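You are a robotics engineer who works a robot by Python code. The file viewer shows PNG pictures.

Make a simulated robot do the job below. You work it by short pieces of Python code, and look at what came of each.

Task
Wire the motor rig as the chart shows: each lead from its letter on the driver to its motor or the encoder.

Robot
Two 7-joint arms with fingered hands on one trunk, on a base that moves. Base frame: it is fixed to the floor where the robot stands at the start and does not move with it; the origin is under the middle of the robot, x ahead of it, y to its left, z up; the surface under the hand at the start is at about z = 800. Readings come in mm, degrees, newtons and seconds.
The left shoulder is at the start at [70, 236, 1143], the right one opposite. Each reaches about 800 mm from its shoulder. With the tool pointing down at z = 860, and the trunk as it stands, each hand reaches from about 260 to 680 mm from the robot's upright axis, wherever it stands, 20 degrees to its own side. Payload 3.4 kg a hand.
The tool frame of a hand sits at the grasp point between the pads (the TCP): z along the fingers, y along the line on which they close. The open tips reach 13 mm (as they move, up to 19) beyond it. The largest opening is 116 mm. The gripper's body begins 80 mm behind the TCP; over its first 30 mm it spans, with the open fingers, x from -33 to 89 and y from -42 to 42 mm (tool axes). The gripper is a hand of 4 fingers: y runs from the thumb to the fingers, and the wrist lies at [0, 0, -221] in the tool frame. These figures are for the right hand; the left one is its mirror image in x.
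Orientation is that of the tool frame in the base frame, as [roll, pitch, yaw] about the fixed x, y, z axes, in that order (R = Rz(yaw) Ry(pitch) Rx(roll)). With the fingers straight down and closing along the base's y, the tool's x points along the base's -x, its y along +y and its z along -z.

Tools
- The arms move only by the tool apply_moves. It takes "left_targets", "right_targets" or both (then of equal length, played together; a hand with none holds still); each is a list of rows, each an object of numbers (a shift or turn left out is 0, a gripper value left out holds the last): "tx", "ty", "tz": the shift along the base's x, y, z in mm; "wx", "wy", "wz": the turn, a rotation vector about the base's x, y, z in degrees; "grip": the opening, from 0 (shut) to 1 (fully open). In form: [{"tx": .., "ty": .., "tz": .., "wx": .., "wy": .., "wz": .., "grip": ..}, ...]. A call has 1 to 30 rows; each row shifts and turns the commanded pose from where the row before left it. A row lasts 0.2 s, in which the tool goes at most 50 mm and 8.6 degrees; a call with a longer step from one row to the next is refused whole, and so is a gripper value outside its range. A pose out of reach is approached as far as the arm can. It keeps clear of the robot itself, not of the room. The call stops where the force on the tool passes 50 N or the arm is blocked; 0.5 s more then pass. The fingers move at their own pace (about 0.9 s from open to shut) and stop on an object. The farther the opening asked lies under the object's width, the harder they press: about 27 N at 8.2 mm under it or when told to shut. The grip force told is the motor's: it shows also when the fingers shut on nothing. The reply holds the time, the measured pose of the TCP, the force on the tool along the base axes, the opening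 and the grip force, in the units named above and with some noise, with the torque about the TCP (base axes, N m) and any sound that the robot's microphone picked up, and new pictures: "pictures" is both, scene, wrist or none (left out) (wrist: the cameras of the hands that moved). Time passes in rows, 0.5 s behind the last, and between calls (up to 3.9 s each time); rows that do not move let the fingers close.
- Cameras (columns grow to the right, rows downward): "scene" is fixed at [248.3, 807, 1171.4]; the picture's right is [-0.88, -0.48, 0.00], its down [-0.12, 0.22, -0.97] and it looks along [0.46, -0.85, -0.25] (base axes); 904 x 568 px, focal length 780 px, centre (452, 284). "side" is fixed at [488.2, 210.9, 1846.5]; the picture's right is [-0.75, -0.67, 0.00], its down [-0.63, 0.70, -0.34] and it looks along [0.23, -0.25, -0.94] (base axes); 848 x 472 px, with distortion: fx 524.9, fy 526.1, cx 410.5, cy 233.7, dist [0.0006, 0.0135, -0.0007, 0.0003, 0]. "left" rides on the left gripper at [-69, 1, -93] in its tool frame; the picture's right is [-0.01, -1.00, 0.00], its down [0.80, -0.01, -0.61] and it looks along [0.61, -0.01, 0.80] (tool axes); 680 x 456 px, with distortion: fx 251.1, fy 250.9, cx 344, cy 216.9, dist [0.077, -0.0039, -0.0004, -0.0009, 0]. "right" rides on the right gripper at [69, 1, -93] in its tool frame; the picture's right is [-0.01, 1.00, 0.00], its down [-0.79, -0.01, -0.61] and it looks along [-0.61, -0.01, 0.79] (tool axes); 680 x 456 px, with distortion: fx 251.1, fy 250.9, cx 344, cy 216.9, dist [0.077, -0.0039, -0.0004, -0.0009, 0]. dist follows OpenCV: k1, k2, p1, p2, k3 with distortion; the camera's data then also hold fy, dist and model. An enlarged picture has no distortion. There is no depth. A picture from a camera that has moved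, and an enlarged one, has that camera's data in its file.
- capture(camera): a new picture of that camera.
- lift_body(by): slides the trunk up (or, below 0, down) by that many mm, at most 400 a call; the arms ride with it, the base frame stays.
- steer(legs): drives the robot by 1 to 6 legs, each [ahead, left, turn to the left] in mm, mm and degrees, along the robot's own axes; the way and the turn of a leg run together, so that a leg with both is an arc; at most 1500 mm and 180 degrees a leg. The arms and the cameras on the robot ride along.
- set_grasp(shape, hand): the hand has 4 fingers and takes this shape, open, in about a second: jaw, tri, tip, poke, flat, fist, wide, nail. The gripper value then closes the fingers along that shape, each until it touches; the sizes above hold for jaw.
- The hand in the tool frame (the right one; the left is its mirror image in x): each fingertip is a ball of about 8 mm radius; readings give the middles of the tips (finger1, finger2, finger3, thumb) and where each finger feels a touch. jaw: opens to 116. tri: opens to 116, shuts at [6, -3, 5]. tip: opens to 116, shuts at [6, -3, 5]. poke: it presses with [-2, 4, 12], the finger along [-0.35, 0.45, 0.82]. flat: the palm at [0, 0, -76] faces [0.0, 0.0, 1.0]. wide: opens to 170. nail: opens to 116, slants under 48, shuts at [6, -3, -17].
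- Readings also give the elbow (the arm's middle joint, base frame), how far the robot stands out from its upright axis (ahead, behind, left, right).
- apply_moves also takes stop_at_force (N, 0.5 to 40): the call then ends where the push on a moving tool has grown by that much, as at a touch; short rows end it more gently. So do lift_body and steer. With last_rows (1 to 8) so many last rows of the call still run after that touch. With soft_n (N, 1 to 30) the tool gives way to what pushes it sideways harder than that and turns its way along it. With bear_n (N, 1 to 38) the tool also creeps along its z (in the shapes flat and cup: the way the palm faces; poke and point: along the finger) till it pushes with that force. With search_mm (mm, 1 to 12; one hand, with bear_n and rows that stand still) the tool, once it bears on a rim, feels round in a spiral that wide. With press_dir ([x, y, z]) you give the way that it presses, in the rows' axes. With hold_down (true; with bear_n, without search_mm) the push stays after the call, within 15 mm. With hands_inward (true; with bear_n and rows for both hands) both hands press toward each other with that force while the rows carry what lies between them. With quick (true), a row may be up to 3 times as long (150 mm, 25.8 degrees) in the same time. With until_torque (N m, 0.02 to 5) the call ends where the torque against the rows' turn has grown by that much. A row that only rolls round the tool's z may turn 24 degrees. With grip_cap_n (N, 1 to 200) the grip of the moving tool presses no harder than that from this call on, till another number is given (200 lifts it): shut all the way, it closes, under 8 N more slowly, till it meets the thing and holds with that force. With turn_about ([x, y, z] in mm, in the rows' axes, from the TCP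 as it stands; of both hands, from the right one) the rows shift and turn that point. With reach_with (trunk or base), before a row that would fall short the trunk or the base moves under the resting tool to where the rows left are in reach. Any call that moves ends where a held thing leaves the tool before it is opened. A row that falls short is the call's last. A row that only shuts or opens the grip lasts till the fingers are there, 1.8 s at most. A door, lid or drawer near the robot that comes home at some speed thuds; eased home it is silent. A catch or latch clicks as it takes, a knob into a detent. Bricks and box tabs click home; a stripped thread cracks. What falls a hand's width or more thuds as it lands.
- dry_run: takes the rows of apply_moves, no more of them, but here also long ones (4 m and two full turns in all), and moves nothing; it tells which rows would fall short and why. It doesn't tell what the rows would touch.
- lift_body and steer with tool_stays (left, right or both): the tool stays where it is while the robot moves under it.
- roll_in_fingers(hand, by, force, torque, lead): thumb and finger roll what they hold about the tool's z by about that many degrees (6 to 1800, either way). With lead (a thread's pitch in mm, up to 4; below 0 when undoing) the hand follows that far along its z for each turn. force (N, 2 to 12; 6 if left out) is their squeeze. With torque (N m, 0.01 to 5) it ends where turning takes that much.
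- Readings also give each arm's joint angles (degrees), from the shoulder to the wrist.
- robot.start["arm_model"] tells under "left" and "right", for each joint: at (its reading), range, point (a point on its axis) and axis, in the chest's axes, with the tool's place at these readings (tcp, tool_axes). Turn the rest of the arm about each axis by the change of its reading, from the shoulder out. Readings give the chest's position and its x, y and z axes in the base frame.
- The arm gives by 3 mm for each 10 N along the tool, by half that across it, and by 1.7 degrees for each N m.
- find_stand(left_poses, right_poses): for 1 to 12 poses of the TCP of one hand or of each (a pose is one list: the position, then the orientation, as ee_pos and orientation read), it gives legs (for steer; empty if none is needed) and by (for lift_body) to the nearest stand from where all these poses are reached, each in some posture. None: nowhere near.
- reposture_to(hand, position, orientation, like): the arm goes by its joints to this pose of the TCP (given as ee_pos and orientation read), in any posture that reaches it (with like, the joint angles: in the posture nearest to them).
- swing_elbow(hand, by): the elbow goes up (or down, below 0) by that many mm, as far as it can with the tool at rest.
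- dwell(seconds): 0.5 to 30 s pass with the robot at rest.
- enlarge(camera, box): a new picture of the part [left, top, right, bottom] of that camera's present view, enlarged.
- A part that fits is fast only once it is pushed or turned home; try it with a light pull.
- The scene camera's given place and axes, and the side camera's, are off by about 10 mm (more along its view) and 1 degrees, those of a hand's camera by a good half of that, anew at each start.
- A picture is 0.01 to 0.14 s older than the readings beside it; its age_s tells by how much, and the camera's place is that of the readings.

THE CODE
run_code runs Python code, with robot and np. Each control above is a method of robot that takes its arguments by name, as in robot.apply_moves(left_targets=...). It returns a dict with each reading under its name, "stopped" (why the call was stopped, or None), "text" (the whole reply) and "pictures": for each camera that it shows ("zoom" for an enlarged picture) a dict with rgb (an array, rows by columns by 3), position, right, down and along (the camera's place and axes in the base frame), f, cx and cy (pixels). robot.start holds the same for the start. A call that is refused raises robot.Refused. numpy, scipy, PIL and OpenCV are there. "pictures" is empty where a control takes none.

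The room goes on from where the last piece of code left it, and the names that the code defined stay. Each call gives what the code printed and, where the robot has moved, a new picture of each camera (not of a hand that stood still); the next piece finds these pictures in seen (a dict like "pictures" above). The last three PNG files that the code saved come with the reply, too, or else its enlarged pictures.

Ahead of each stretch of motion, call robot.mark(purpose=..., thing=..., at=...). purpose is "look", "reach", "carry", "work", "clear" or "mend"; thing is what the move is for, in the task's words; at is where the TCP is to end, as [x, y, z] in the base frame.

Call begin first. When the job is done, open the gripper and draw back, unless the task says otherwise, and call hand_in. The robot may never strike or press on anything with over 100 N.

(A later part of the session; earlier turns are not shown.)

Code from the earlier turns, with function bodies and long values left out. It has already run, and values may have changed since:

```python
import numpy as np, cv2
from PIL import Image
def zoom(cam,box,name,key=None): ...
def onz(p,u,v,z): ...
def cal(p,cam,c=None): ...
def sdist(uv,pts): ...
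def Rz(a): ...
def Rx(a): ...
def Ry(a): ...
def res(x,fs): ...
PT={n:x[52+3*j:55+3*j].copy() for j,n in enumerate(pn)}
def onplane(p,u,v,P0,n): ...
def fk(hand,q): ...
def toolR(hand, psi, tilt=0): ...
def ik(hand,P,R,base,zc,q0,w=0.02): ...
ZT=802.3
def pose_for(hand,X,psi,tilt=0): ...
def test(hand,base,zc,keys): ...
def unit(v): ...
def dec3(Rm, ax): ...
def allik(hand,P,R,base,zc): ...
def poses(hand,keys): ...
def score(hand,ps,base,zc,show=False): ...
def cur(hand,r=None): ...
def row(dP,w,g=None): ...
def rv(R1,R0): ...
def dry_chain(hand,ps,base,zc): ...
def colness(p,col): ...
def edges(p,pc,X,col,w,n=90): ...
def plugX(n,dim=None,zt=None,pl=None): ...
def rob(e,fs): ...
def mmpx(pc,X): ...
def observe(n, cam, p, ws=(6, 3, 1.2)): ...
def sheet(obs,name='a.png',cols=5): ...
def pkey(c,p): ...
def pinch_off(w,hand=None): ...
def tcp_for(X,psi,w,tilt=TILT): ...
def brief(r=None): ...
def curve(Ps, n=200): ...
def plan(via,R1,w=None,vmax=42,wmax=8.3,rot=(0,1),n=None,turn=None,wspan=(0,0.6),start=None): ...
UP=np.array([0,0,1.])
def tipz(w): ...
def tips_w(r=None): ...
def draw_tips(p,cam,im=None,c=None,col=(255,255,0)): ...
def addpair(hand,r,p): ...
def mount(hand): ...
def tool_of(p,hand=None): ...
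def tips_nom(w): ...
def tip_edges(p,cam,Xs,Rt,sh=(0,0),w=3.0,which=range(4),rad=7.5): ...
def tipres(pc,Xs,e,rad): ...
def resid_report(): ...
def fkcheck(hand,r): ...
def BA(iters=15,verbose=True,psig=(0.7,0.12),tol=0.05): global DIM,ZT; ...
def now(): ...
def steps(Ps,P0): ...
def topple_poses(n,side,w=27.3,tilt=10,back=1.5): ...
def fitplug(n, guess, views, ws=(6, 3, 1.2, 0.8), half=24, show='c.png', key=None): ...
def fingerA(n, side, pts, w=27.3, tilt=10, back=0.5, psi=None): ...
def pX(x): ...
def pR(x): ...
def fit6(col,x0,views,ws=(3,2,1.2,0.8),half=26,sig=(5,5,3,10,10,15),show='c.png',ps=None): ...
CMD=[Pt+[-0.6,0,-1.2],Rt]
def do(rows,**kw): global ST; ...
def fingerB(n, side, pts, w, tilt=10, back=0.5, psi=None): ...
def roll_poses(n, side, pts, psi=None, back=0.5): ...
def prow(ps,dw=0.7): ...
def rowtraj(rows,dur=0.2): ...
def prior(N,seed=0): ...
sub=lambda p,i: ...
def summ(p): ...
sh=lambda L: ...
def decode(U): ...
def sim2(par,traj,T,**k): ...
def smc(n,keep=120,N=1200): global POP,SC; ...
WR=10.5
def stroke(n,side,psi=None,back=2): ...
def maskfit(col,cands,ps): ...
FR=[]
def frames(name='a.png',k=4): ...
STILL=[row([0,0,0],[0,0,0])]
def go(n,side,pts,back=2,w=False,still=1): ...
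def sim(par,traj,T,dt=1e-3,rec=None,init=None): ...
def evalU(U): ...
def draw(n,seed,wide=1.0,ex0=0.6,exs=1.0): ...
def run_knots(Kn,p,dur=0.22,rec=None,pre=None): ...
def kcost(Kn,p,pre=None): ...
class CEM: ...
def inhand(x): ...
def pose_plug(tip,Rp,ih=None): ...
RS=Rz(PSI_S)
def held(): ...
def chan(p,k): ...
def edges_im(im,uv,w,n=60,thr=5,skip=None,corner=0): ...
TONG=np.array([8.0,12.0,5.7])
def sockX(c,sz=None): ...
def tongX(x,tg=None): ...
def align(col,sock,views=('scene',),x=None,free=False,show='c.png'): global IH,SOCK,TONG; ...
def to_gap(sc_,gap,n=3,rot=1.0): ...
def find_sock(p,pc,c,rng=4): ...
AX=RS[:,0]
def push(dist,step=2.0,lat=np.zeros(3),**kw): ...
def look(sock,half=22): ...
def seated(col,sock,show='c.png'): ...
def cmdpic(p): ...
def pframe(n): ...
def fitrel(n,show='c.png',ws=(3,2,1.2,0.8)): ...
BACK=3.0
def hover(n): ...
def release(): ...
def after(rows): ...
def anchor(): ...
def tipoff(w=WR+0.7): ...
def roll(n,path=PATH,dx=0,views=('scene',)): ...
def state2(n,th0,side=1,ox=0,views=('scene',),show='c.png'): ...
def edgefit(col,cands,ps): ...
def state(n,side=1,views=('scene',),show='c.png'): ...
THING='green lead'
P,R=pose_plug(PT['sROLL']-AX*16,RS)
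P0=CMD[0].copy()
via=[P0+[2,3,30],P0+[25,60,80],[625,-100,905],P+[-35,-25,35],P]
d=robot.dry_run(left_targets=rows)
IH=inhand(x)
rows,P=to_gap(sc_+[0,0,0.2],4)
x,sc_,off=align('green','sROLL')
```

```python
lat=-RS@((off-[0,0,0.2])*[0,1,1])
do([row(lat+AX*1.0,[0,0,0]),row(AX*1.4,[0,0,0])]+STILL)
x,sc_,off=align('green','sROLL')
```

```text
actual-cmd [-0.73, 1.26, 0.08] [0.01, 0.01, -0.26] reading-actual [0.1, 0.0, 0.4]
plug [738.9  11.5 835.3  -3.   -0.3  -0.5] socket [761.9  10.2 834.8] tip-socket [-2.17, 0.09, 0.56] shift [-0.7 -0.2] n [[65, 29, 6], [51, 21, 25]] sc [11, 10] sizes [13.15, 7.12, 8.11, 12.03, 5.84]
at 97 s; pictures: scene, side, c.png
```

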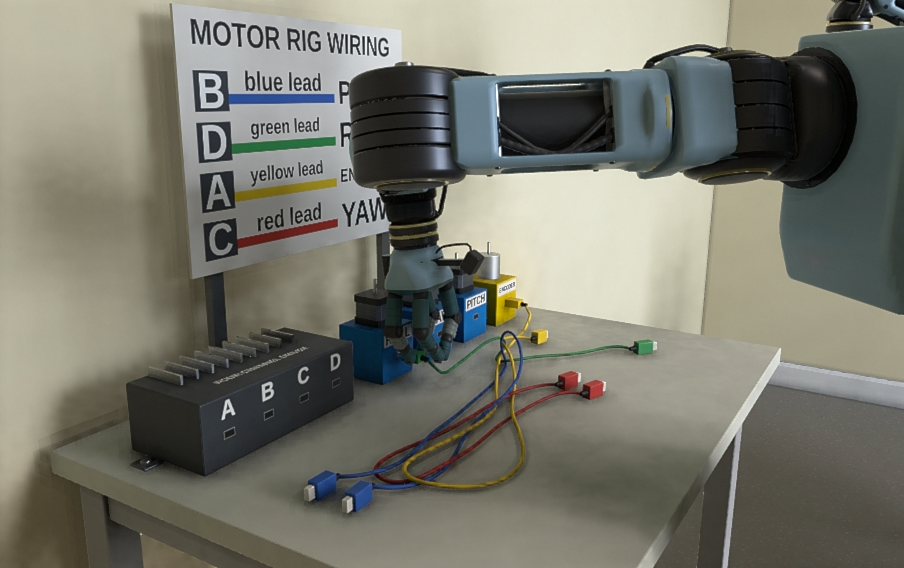

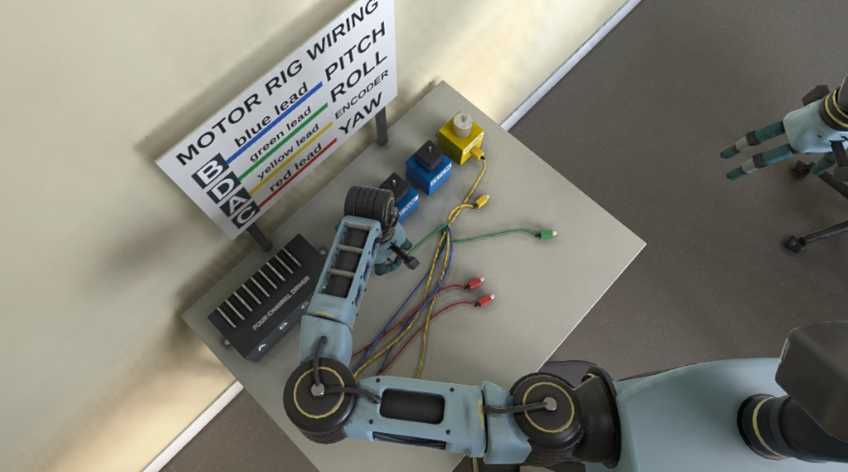

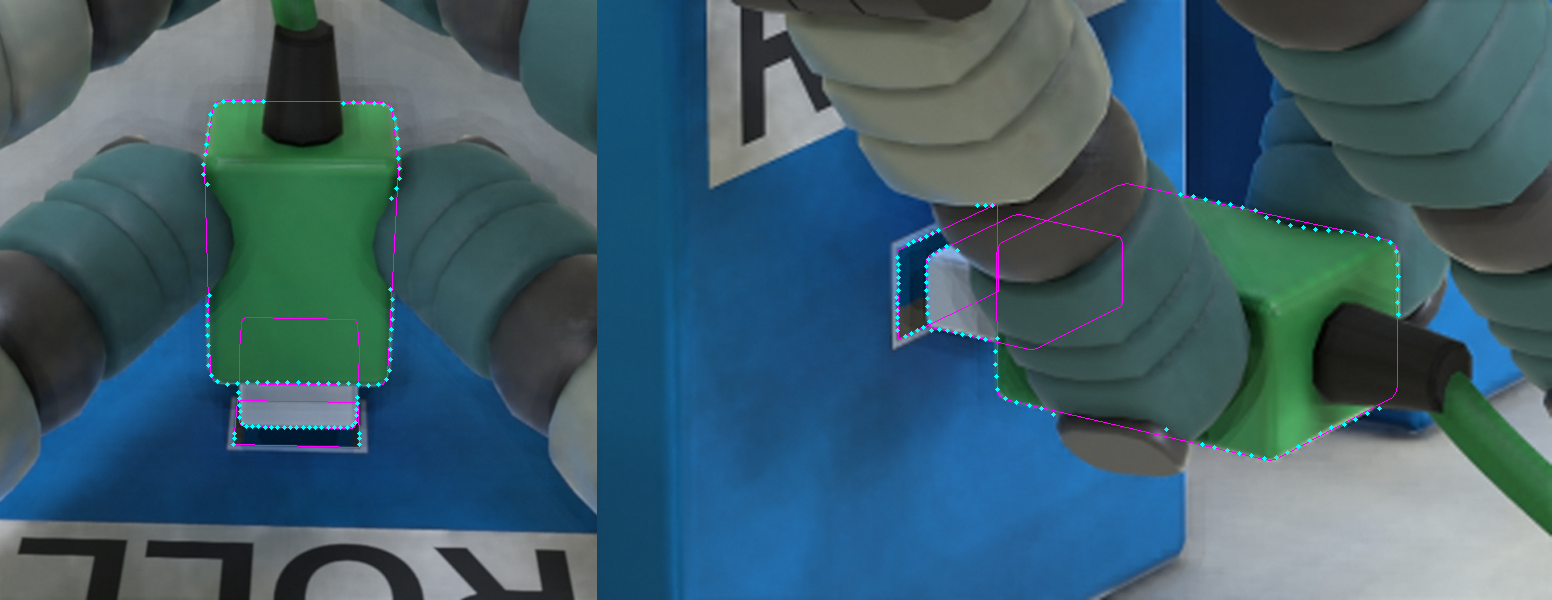

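```python
P_in=now()[0]+AX*(-off[0]+TONG[0]); robot.mark(purpose='work',thing='green lead',at=P_in.round().tolist())
push(13,lat=-RS@((off-[0,0,0.3])*[0,1,1]),stop_at_force=14)
print('short by',RS.T@(P_in-now()[0]))
d=seated('green','sROLL')
```

```text
actual-cmd [-4.59, 0.6, 0.48] [0.12, 0.16, -0.39] reading-actual [0.3, -0.0, 0.1]
t 98.7 stopped None | tcp [726.8  11.5 844.6] ori [179.1, 7.6, -3.4] | pinch [745.   10.6 837.7] w 4.0 gf 19.4 F [-10.1, 0.9, 2.4] M [0.02, 0.03, 0.04]
  q [73.0, 86.1, -85.5, 101.7, -86.8, 81.3, 147.0] elbow [590.2, 263.0, 1129.8] tips [[-18.8, 5.3, 3.3], [19.1, 13.9, 3.7], [18.9, -14.5, 5.1], [-19.6, -5.4, 2.2]]
   ['left_mean force: [-11.02, 1.3, 2.16]', 'left_touch: [-, [19.6, 9.1, 3.9], [18.8, -9.1, 5.5], -]', "left joints allow a turn about the tool's z of: [310.0, -20.0]"]
short by [ 1.1  0.8 -0. ]
plug [747.3  10.3 835.3  -2.5  -0.4  -0.4] shift [-0.9  0.4] [('left', 66), ('scene', 47)]
front face - socket [-2.3 -1.   0.1]
at 99 s; pictures: scene, left, side, c.png
```

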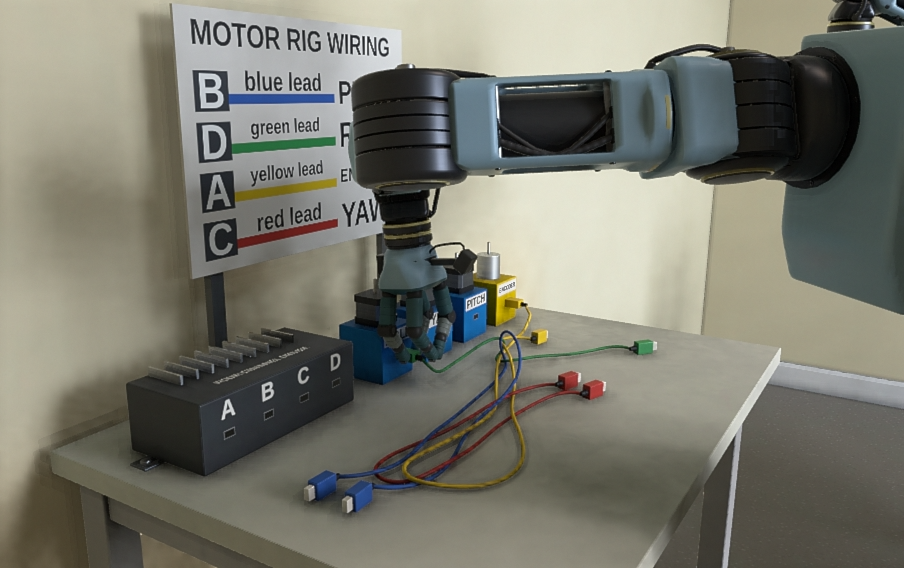

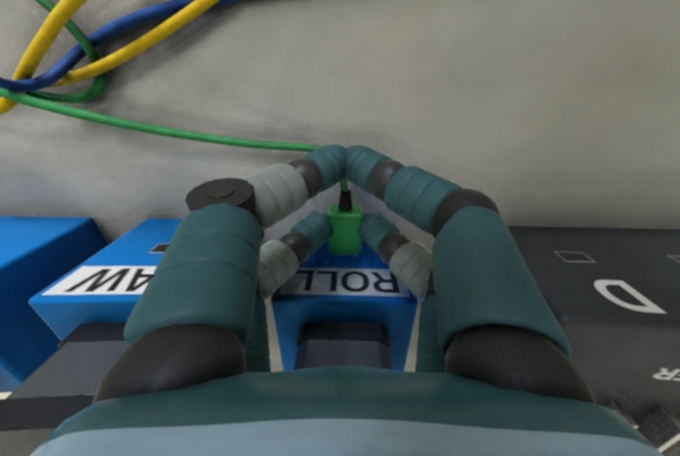

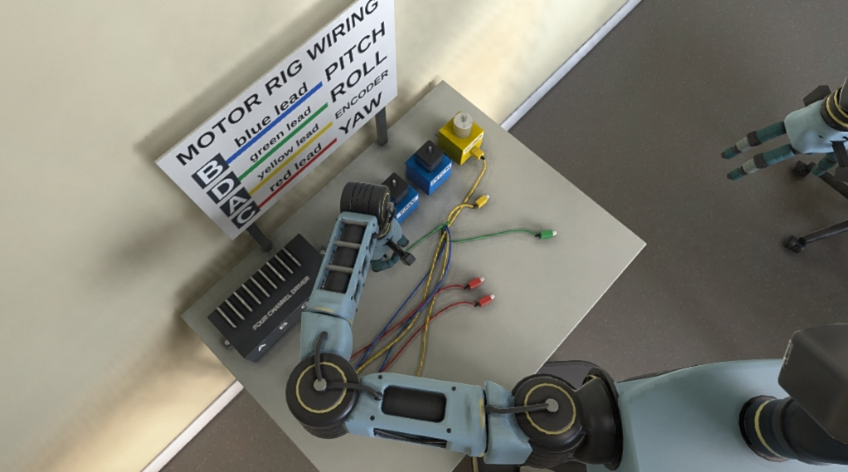

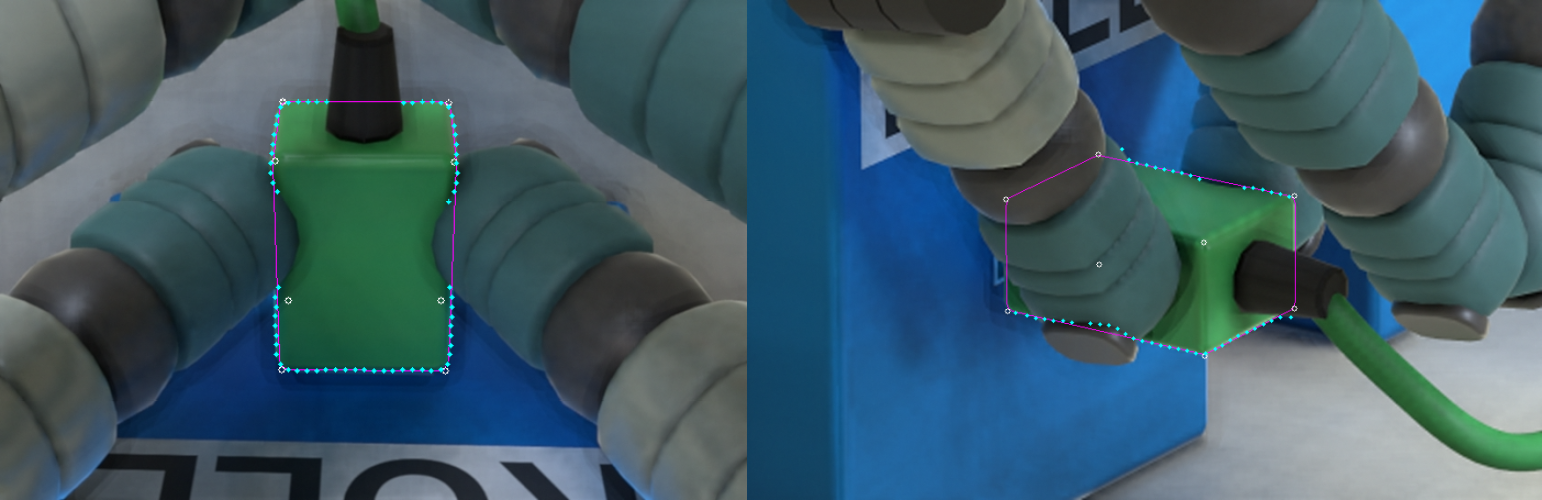

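```python
push(3,step=1.0,stop_at_force=9)
print('short by',RS.T@(P_in-now()[0]))
d=seated('green','sROLL')
```

```text
actual-cmd [-5.46, 1.41, -0.67] [0.17, 0.32, -0.43] reading-actual [1.4, -0.3, 2.7]
t 99.9 stopped None | tcp [730.   11.9 846.1] ori [179.1, 7.6, -3.5] | pinch [748.2  11.  839.2] w 4.0 gf 20.1 F [-13.8, 1.3, 0.5] M [0.02, 0.1, 0.03]
  q [73.0, 85.6, -85.4, 100.7, -86.6, 81.5, 146.4] elbow [591.6, 256.7, 1128.1] tips [[-18.8, 5.3, 3.3], [19.1, 13.9, 3.7], [18.9, -14.5, 5.1], [-19.6, -5.4, 2.2]]
   ['left_mean force: [-12.84, 1.15, 1.18]', 'left_touch: [-, [19.0, 8.6, 3.7], [20.1, -8.5, 4.6], -]', "left joints allow a turn about the tool's z of: [310.0, -20.0]", 'heard: snap']
short by [-0.9  0.1  1.1]
plug [748.4  10.9 834.8  -2.9   0.4  -0.7] shift [ 0.2 -0.2] [('left', 66), ('scene', 38)]
front face - socket [-1.2 -0.5 -0.6]
at 100 s; pictures: scene, side, c.png
```

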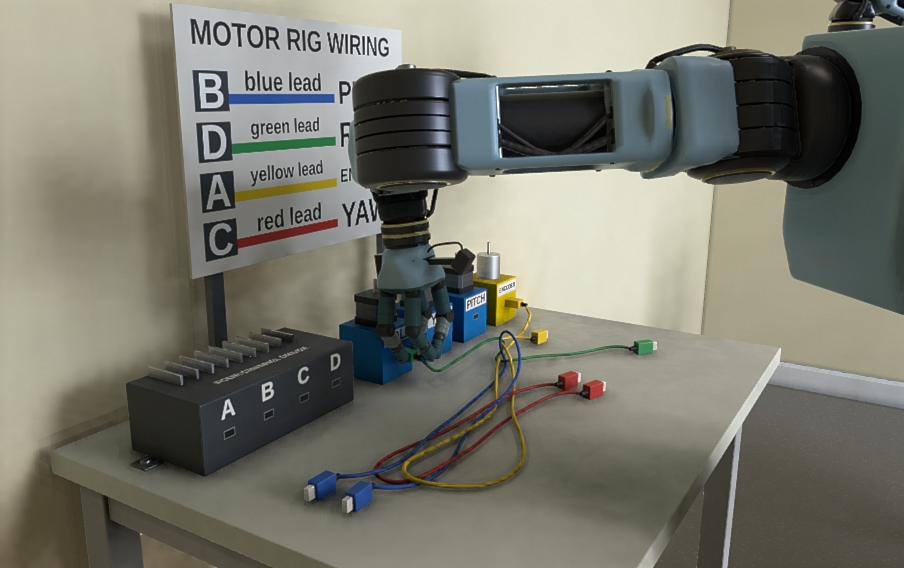

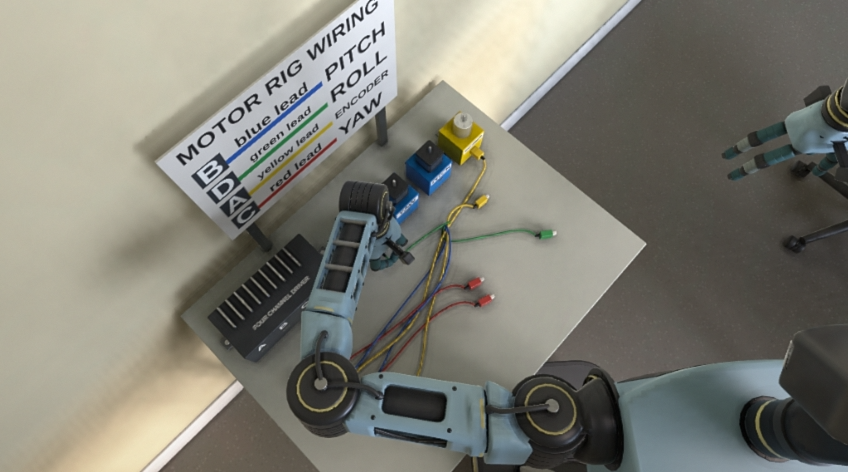

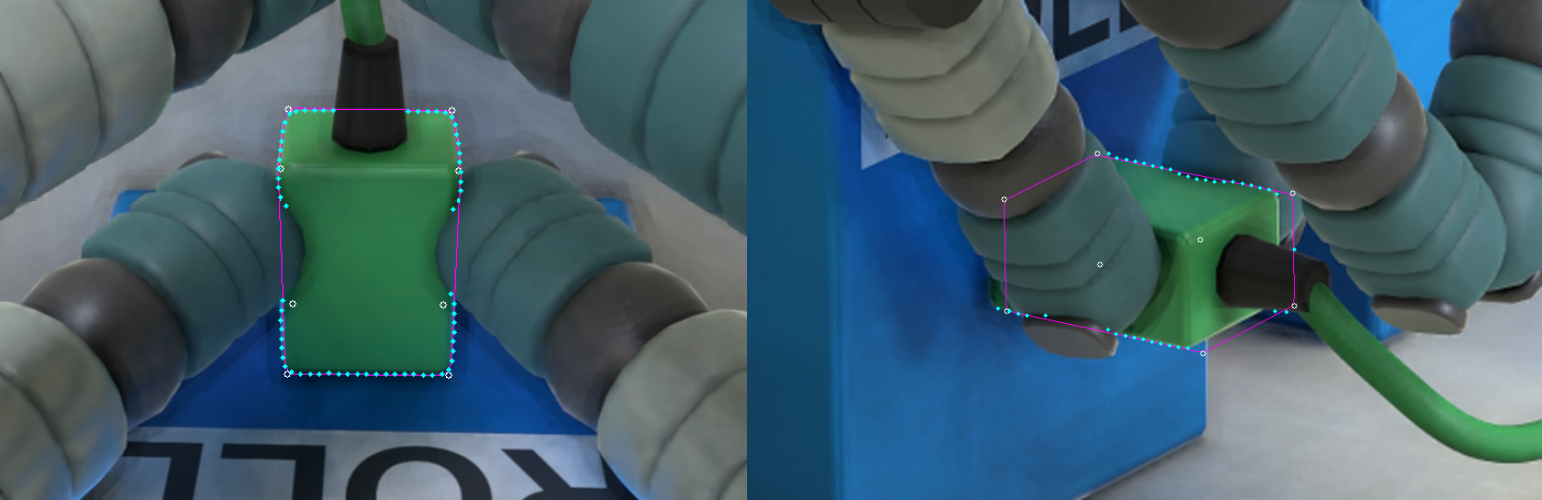

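```python
do([row(-AX*3,[0,0,0]),row(-AX*2,[0,0,0]),row(-AX*1.3,[0,0,0])]+STILL*2); brief()
d=seated('green','sROLL')
```

```text
actual-cmd [-0.77, 1.59, 0.07] [0.06, -0.13, -0.32] reading-actual [1.2, -0.7, -0.0]
t 101.0 stopped None | tcp [728.2  12.  844.1] ori [179.1, 7.4, -3.4] | pinch [746.5  11.1 837.3] w 4.0 gf 19.8 F [-1.0, 0.3, 2.2] M [0.03, -0.04, 0.01]
  q [72.9, 86.4, -85.3, 102.1, -87.0, 81.1, 147.2] elbow [589.1, 263.1, 1129.0] tips [[-18.8, 5.3, 3.3], [19.1, 13.9, 3.7], [18.9, -14.5, 5.1], [-19.6, -5.4, 2.2]]
   ['left_mean force: [-1.63, 0.73, 1.79]', 'left_touch: [-, [19.1, 8.2, 4.5], [18.6, -8.9, 4.8], -]', "left joints allow a turn about the tool's z of: [320.0, -20.0]"]
plug [748.3  11.4 835.2  -2.8  -0.   -0.6] shift [-0.1 -0.1] [('left', 66), ('scene', 41)]
front face - socket [-1.4  0.1 -0.1]
at 101 s; pictures: scene, side, c.png
```

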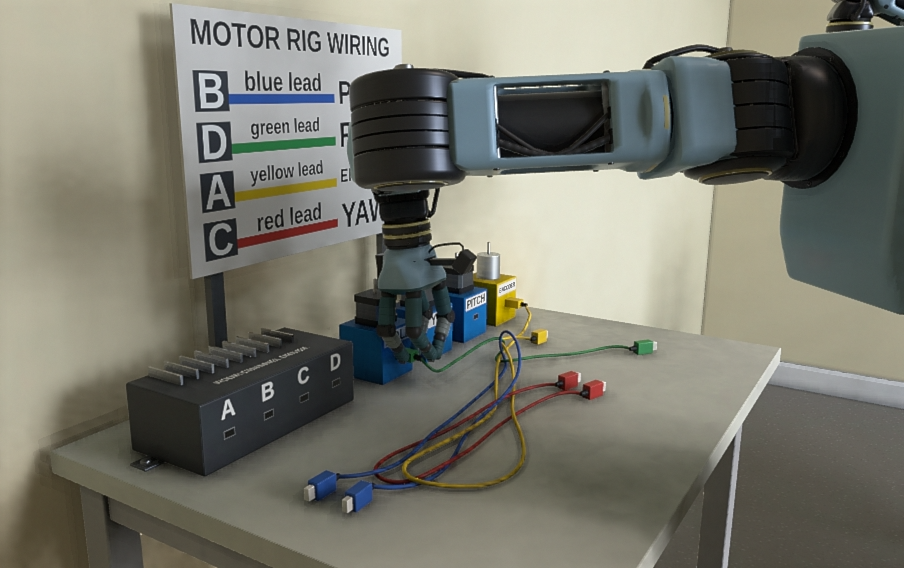

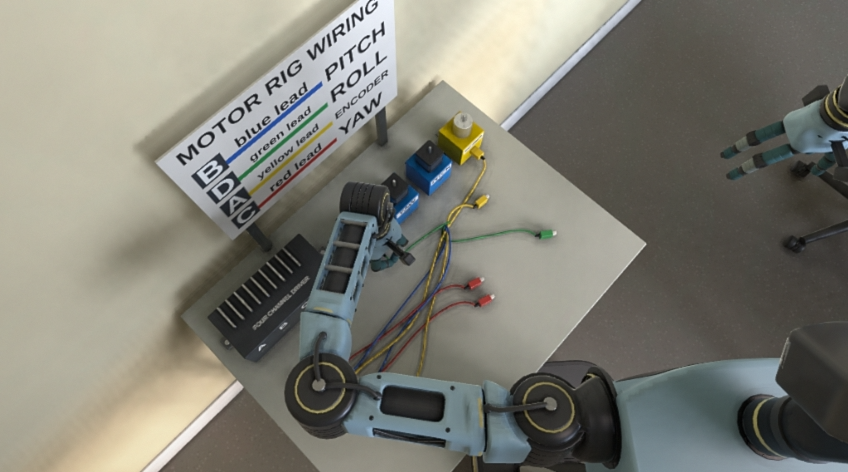

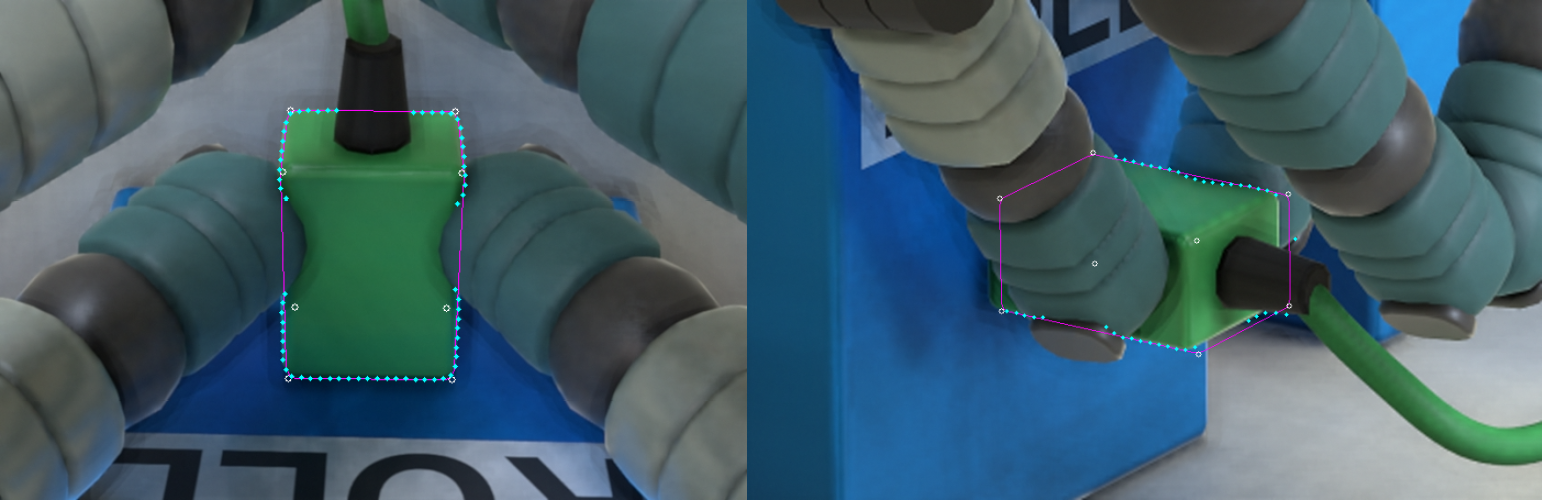

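```python
do([row(-AX*1.6,[0,0,0]),row(-AX*1.6,[0,0,0])]+STILL*2); brief()
d=seated('green','sROLL',show='b.png')
Z=zoom('scene',[470,290,690,420],'a.png')
```

```text
actual-cmd [2.22, 1.76, 1.74] [-0.16, -0.19, -0.3] reading-actual [0.6, -1.2, -1.3]
t 101.9 stopped None | tcp [727.4  11.8 844.5] ori [179.0, 7.3, -3.4] | pinch [745.7  10.9 837.7] w 4.0 gf 19.8 F [6.5, -1.7, 0.5] M [-0.01, -0.04, -0.04]
  q [72.9, 87.0, -85.2, 103.0, -87.1, 81.0, 147.6] elbow [589.6, 265.4, 1130.4] tips [[-18.8, 5.3, 3.3], [19.1, 13.9, 3.7], [18.9, -14.5, 5.1], [-19.6, -5.4, 2.2]]
   ['left_mean force: [5.08, -1.28, -0.14]', 'left_touch: [-, [19.2, 9.2, 3.8], [19.1, -8.3, 4.8], -]', "left joints allow a turn about the tool's z of: [320.0, -20.0]"]
plug [749.1  11.6 836.1  -2.6  -0.9  -0.1] shift [-0.5  0.6] [('left', 67), ('scene', 43)]
front face - socket [-0.5  0.3  1. ]
at 102 s; pictures: scene, side, b.png, a.png
```

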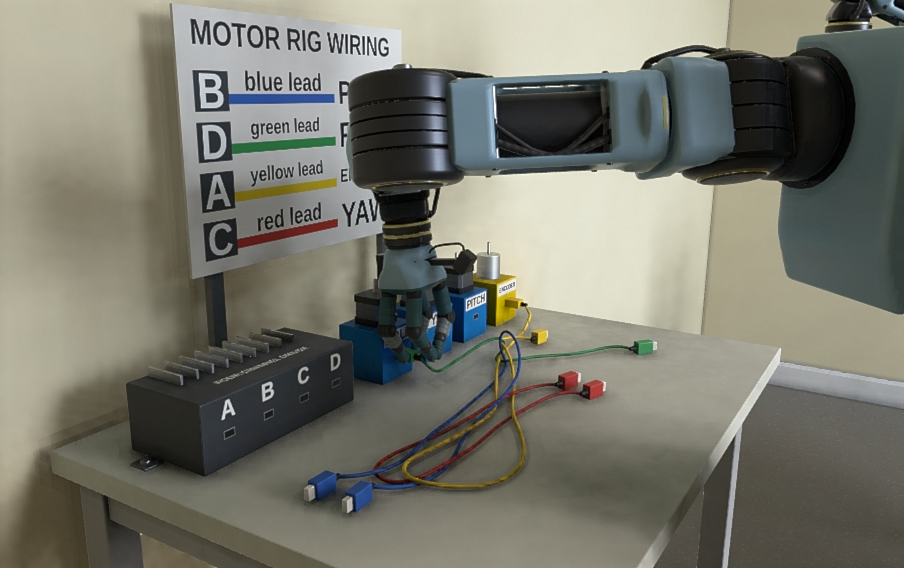

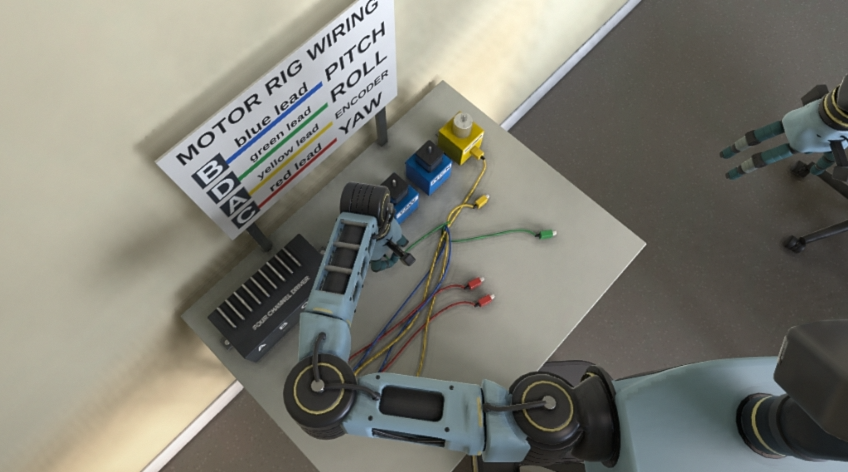

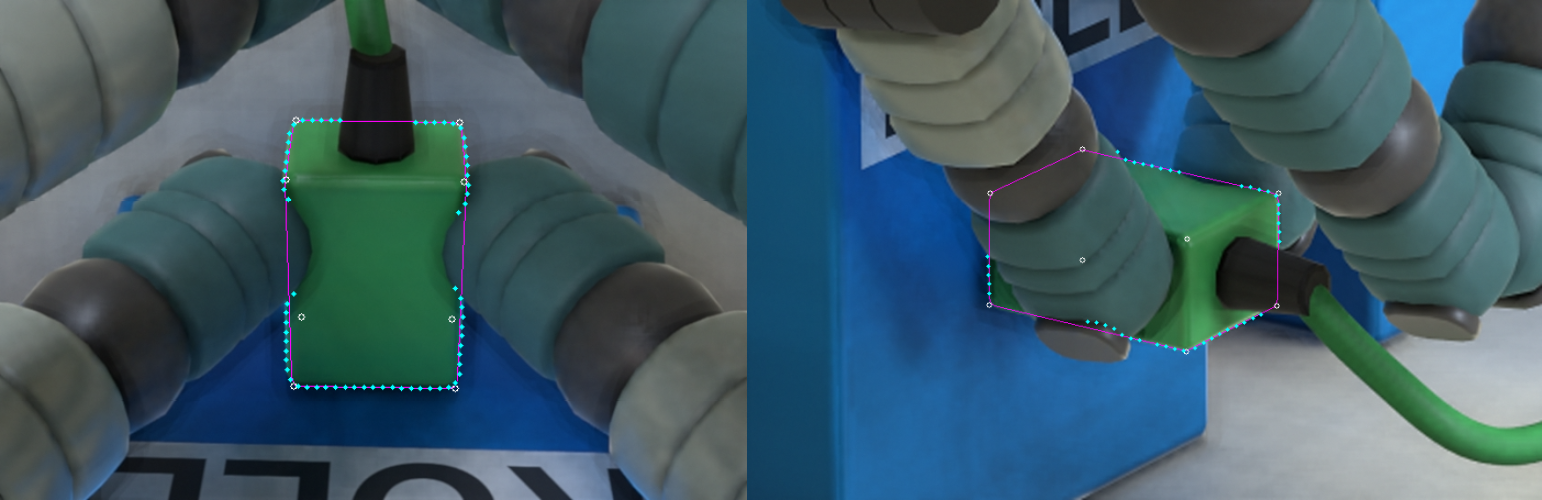

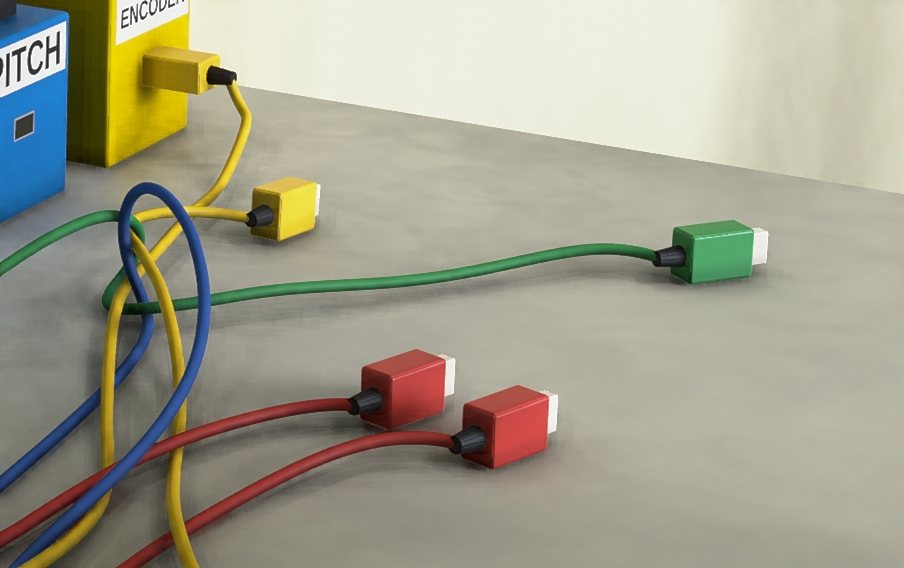

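```python
pc=cal(seen['scene'],'scene'); g=onz(pc,645,347,ZT+9); y=onz(pc,540,337,ZT+9); print(g,y)
fitplug('g2',[g[0],g[1],-134],['scene','side'],show=None)
fitplug('y2',[y[0],y[1],-105],['scene','side'],show=None)
a=zoom('scene',[470,315,560,385],'t1.png'); b=zoom('side',[410,185,500,275],'t2.png'); c=zoom('left',[0,0,170,170],'t3.png')
ims=[np.array(Image.open(f't{i}.png').convert('RGB')) for i in (1,2,3)]
Image.fromarray(np.hstack([cv2.resize(i,(int(i.shape[1]*560/i.shape[0]),560)) for i in ims])).save('a.png')
```

```text
[ 510.7 -247.5  810.6] [ 658.9 -215.9  810.6]
g2 [ 512.7 -246.2 -130.5] [('scene', 83, 0.08), ('side', 83, 0.02)]
y2 [ 660.3 -215.7  -98.7] [('scene', 61, 0.18), ('side', 83, 0.12)]
at 102 s; pictures: t1.png, t2.png, t3.png
```

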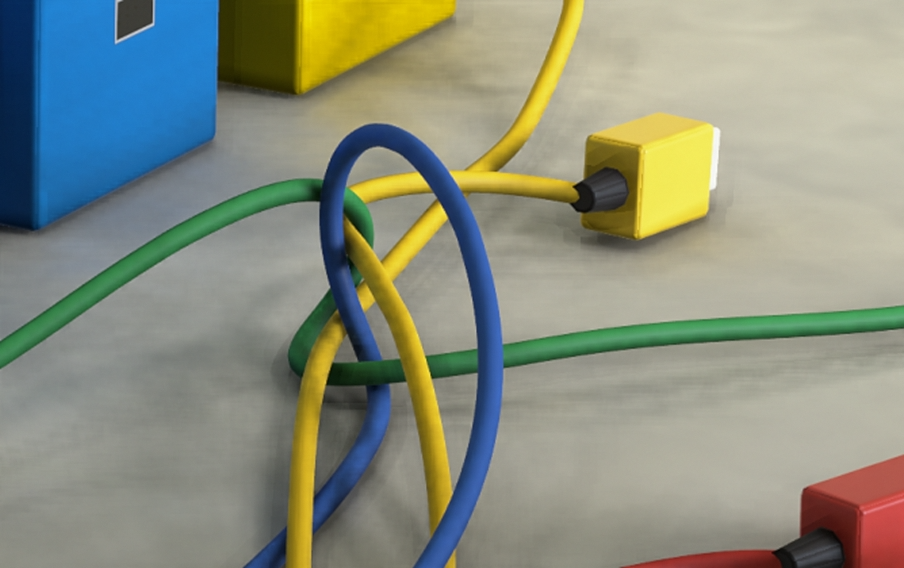

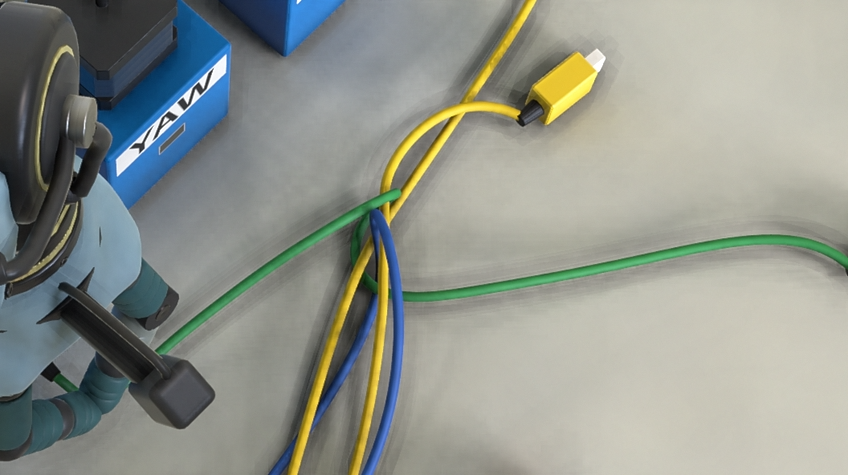

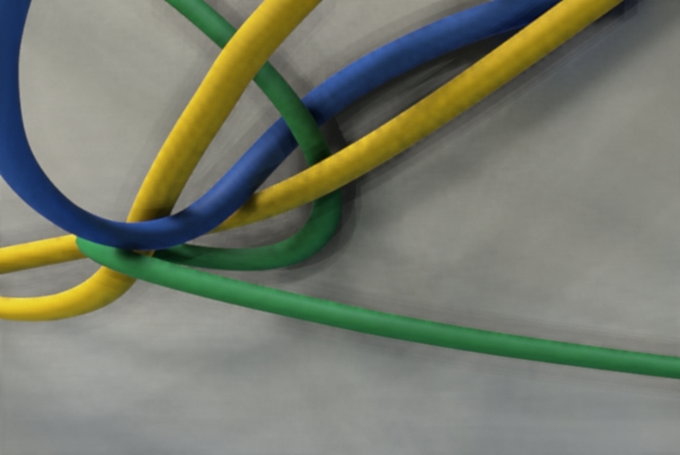

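```python
def leave_to(n,via,thing,rot=(0.0,0.9),turn=None,dry=False):
    global THING
    P,R=hover(n); r0=[row(AX*2.5,[0,0,0],28/116),row(UP*5,[0,0,0],28/116),row(UP*14-AX*2,[0,0,0],28/116),row(UP*20-AX*8,[0,0,0],28/116)]
    S=after(r0); r1=plan([np.array(v,float) for v in via(S[0],P)]+[P],R,start=S,rot=rot,turn=turn)
    for i,q in enumerate(r1): q['grip']=(28 if i<1 else WR+0.7)/116
    d=robot.dry_run(left_targets=(r0+r1)[:30]); print(len(r0+r1),d['text'][:300])
    if dry or not d['text'].startswith('every'): return False
    robot.mark(purpose='clear',thing=THING,at=S[0].round().tolist()); do(r0,grip_cap_n=200); anchor()
    THING=thing; robot.mark(purpose='reach',thing=THING,at=P.round().tolist())
    r1=plan([np.array(v,float) for v in via(CMD[0],P)]+[P],R,start=CMD,rot=rot,turn=turn)
    for i,q in enumerate(r1): q['grip']=(28 if i<1 else WR+0.7)/116
    do(r1+STILL); brief(); return True
if leave_to('g2',lambda S,P:[S+[-30,-25,25],[600,-130,905],P+[5,12,25]],'green lead'):
    print(anchor()); fitrel('g2'); print(tipoff())
```

```text
23 every row is in reach
left fingertips at the last pose, as now bent (base frame): [[526.0, -204.0, 841.0], [495.0, -227.0, 834.0], [517.0, -245.0, 835.0], [534.0, -211.0, 842.0]]
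actual-cmd [0.62, 2.3, 0.44] [-0.0, -0.19, -0.33] reading-actual [0.3, 0.8, 0.1]
actual-cmd [-0.14, -0.88, 0.8] [-0.07, -0.15, 0.06] reading-actual [-0.4, 0.1, -2.5]
t 107.4 stopped None | tcp [ 517.7 -223.9  839.8] ori [-176.3, 8.1, -130.0] | pinch [ 506.2 -238.3  832.7] w 11.1 gf 0.1 F [-0.5, 0.0, -0.2] M [-0.03, 0.0, -0.03]
  q [77.0, 35.6, -90.1, 112.0, -107.6, 94.4, 82.3] elbow [625.7, 37.4, 1084.5] tips [[-19.0, 12.8, 3.5], [18.8, 13.4, 4.2], [19.6, -13.7, 4.7], [-19.4, -13.6, 5.1]]
   ["left joints allow a turn about the tool's z of: [250.0, -90.0]"]
[-0.3 -0.8 -0.4]
g2 [513.63, -244.88, -130.81, 0.17] moved [0.9, 1.3, -0.3, 0.2] 61 edges, res 0.04
[-0.5, 1.2]
at 107 s; pictures: scene, left, side, c.png
```

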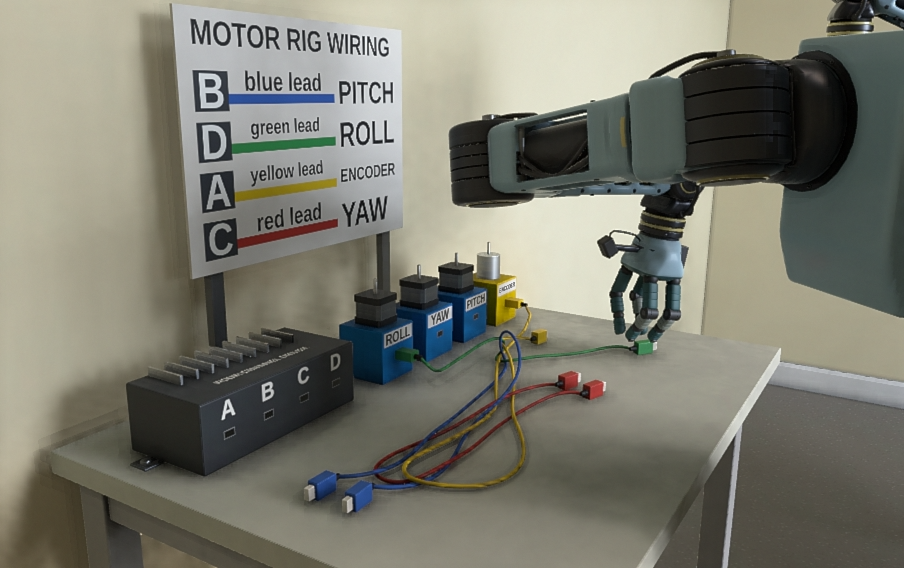

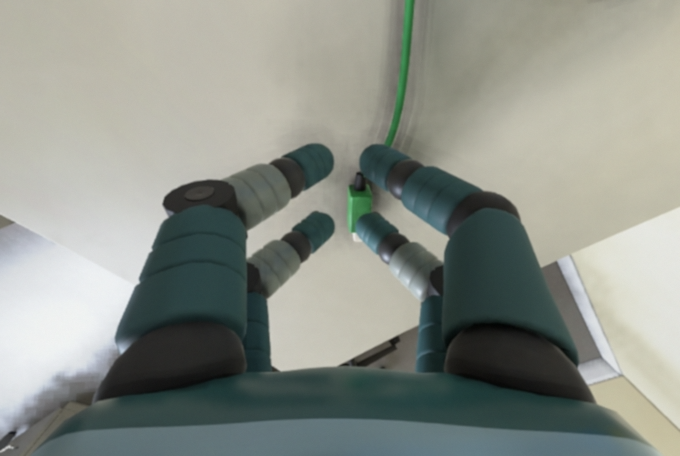

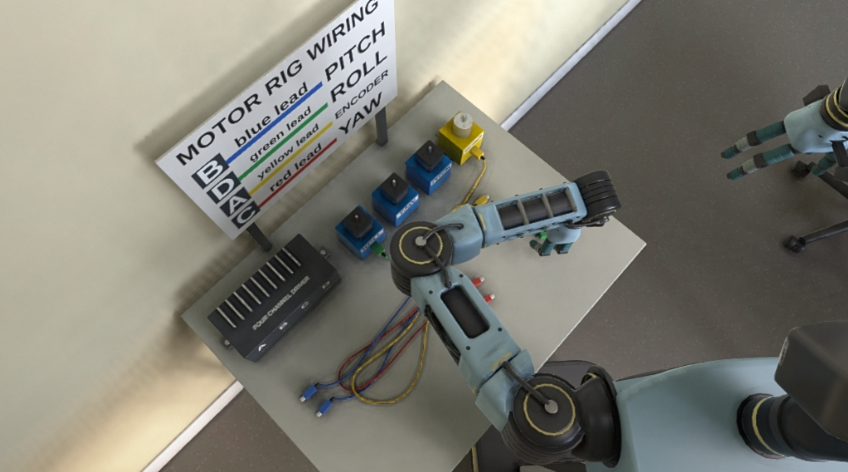

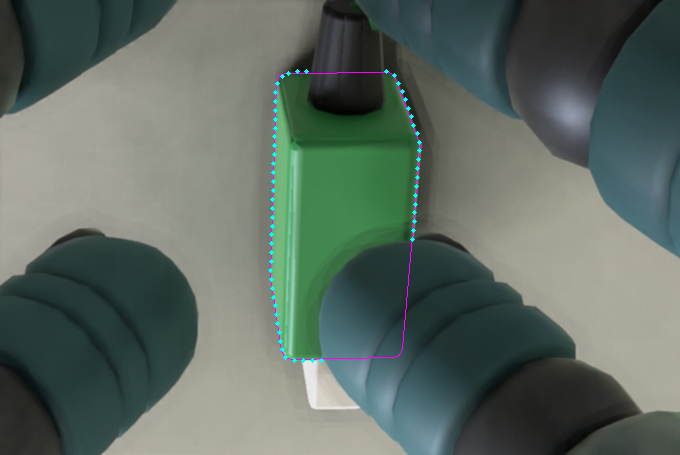

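```python
S1=[(-3.5,26.5,3.6,8),(-3.5,22,3.6,8),(-0.3,20.3,7,8),(2.5,19,10,8),(4.6,17.2,10,8)]
S2=[(6.5,15.3,10,8)]
S3=[(8.3,13.2,12.5,8),(11,12.2,12.5,7)]
def stage(n,pts,dx=0,still=1):
    go(n,1,[(x_+dx,z_,r_,WR,t_) for x_,z_,r_,t_ in pts],back=BACK,still=still); return state(n,1)
FR.clear(); robot.mark(purpose='reach',thing=THING,at=roll_poses('g2',1,[(11.4,12.2,12.5,WR,7)],back=BACK)[0][0].round().tolist())
DX=0.75; th,O,A,x=stage('g2',S1,DX)
```

```text
actual-cmd [-1.09, -1.12, 3.87] [-0.69, 0.09, 0.05] reading-actual [-0.1, -0.2, -0.2]
plug [ 518.8 -251.   812.2 -130.7   -0.2   48.6] shift [0.8 0.1] [('left', 64), ('scene', 30)]
  theta 41 O [ 0.5 -0.2] A [ 9.  21.6] u 8.1 dn 4.5 B [-20.9  17.6] C1 [-9.1  8.2] F lat 1.9 z 9.8 inst 1.9,9.8 touch [[7.0, 17.3], None] gf 0.0 tipsy [12.8, 13.4, -16.8, -13.6]
at 109 s; pictures: scene, left, side, c.png
```

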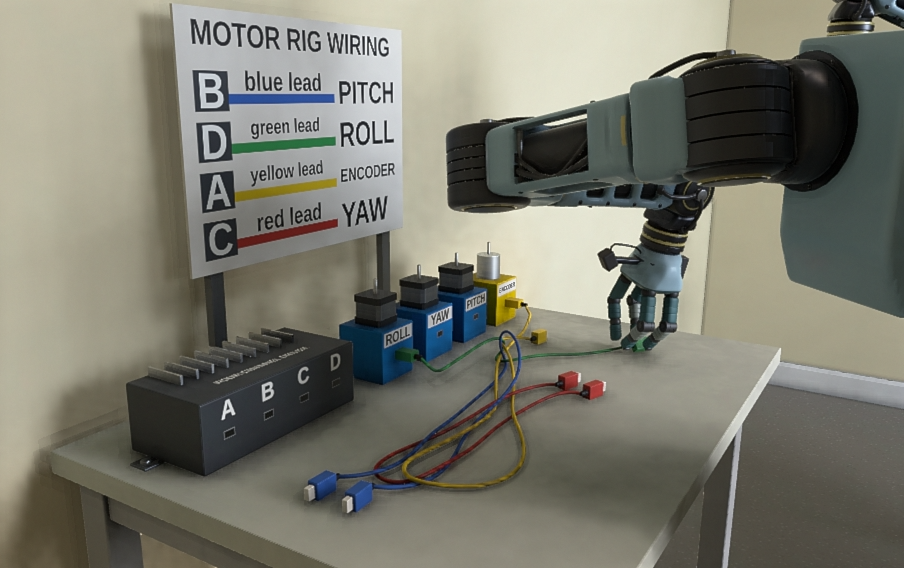

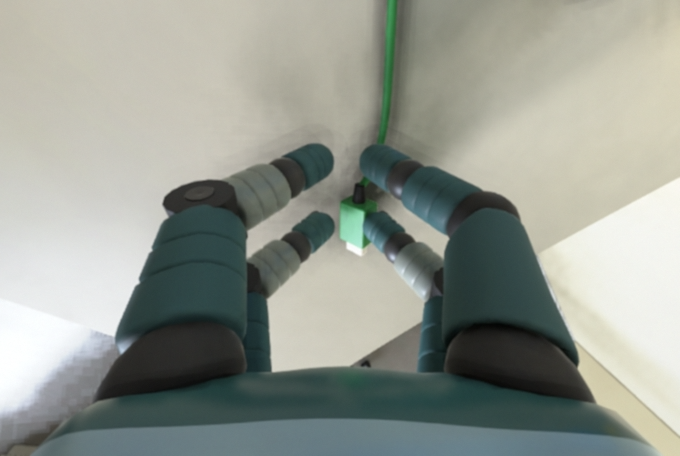

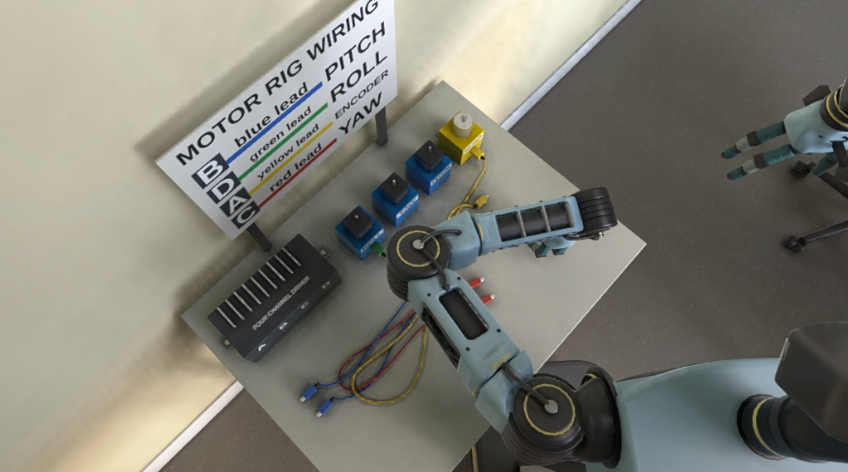

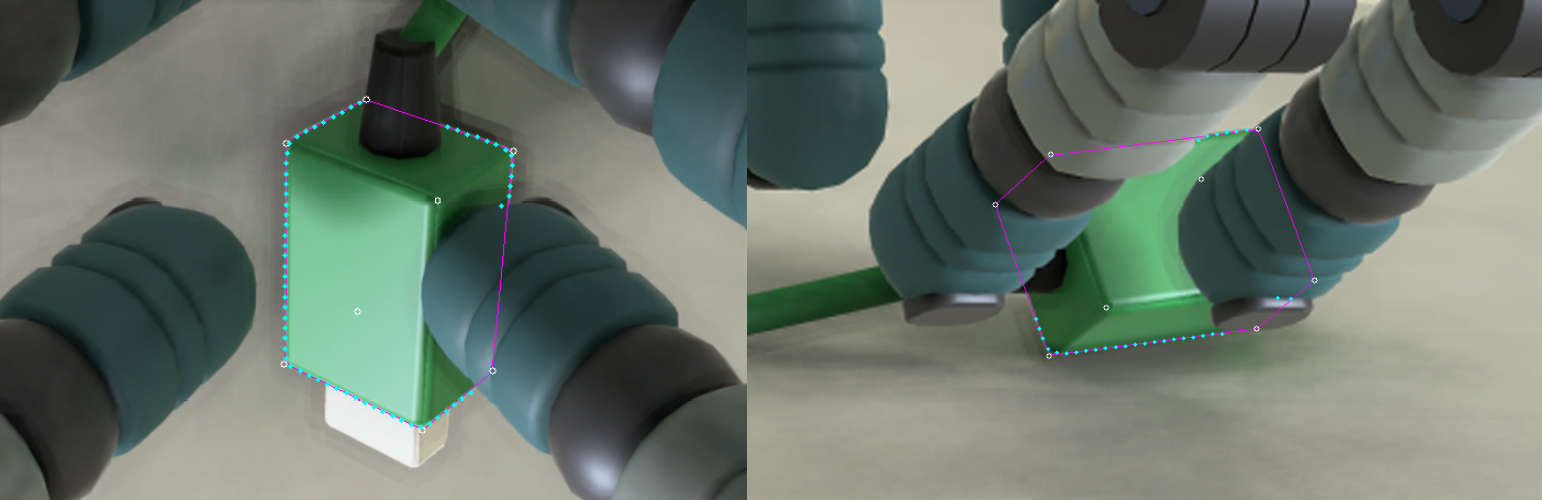

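```python
th,O,A,x=stage('g2',S2+S3,DX)
```

```text
actual-cmd [0.08, -0.69, 4.87] [-0.34, -0.17, -0.17] reading-actual [-1.5, -0.0, 1.1]
plug [ 519.3 -249.8  811.7 -131.4   -0.4   34.3] shift [0.  0.2] [('left', 58), ('scene', 19)]
  theta 56 O [-2.5 -0.1] A [14.1 16.5] u 4.4 dn 5.6 B [-14.9  11. ] C1 [-9.7 10.5] F lat 1.4 z 7.8 inst 1.4,7.8 touch [[8.5, 13.5], [-9.3, 8.6]] gf 0.2 tipsy [12.8, 14.6, -14.9, -13.6]
at 111 s; pictures: scene, left, side, c.png
```

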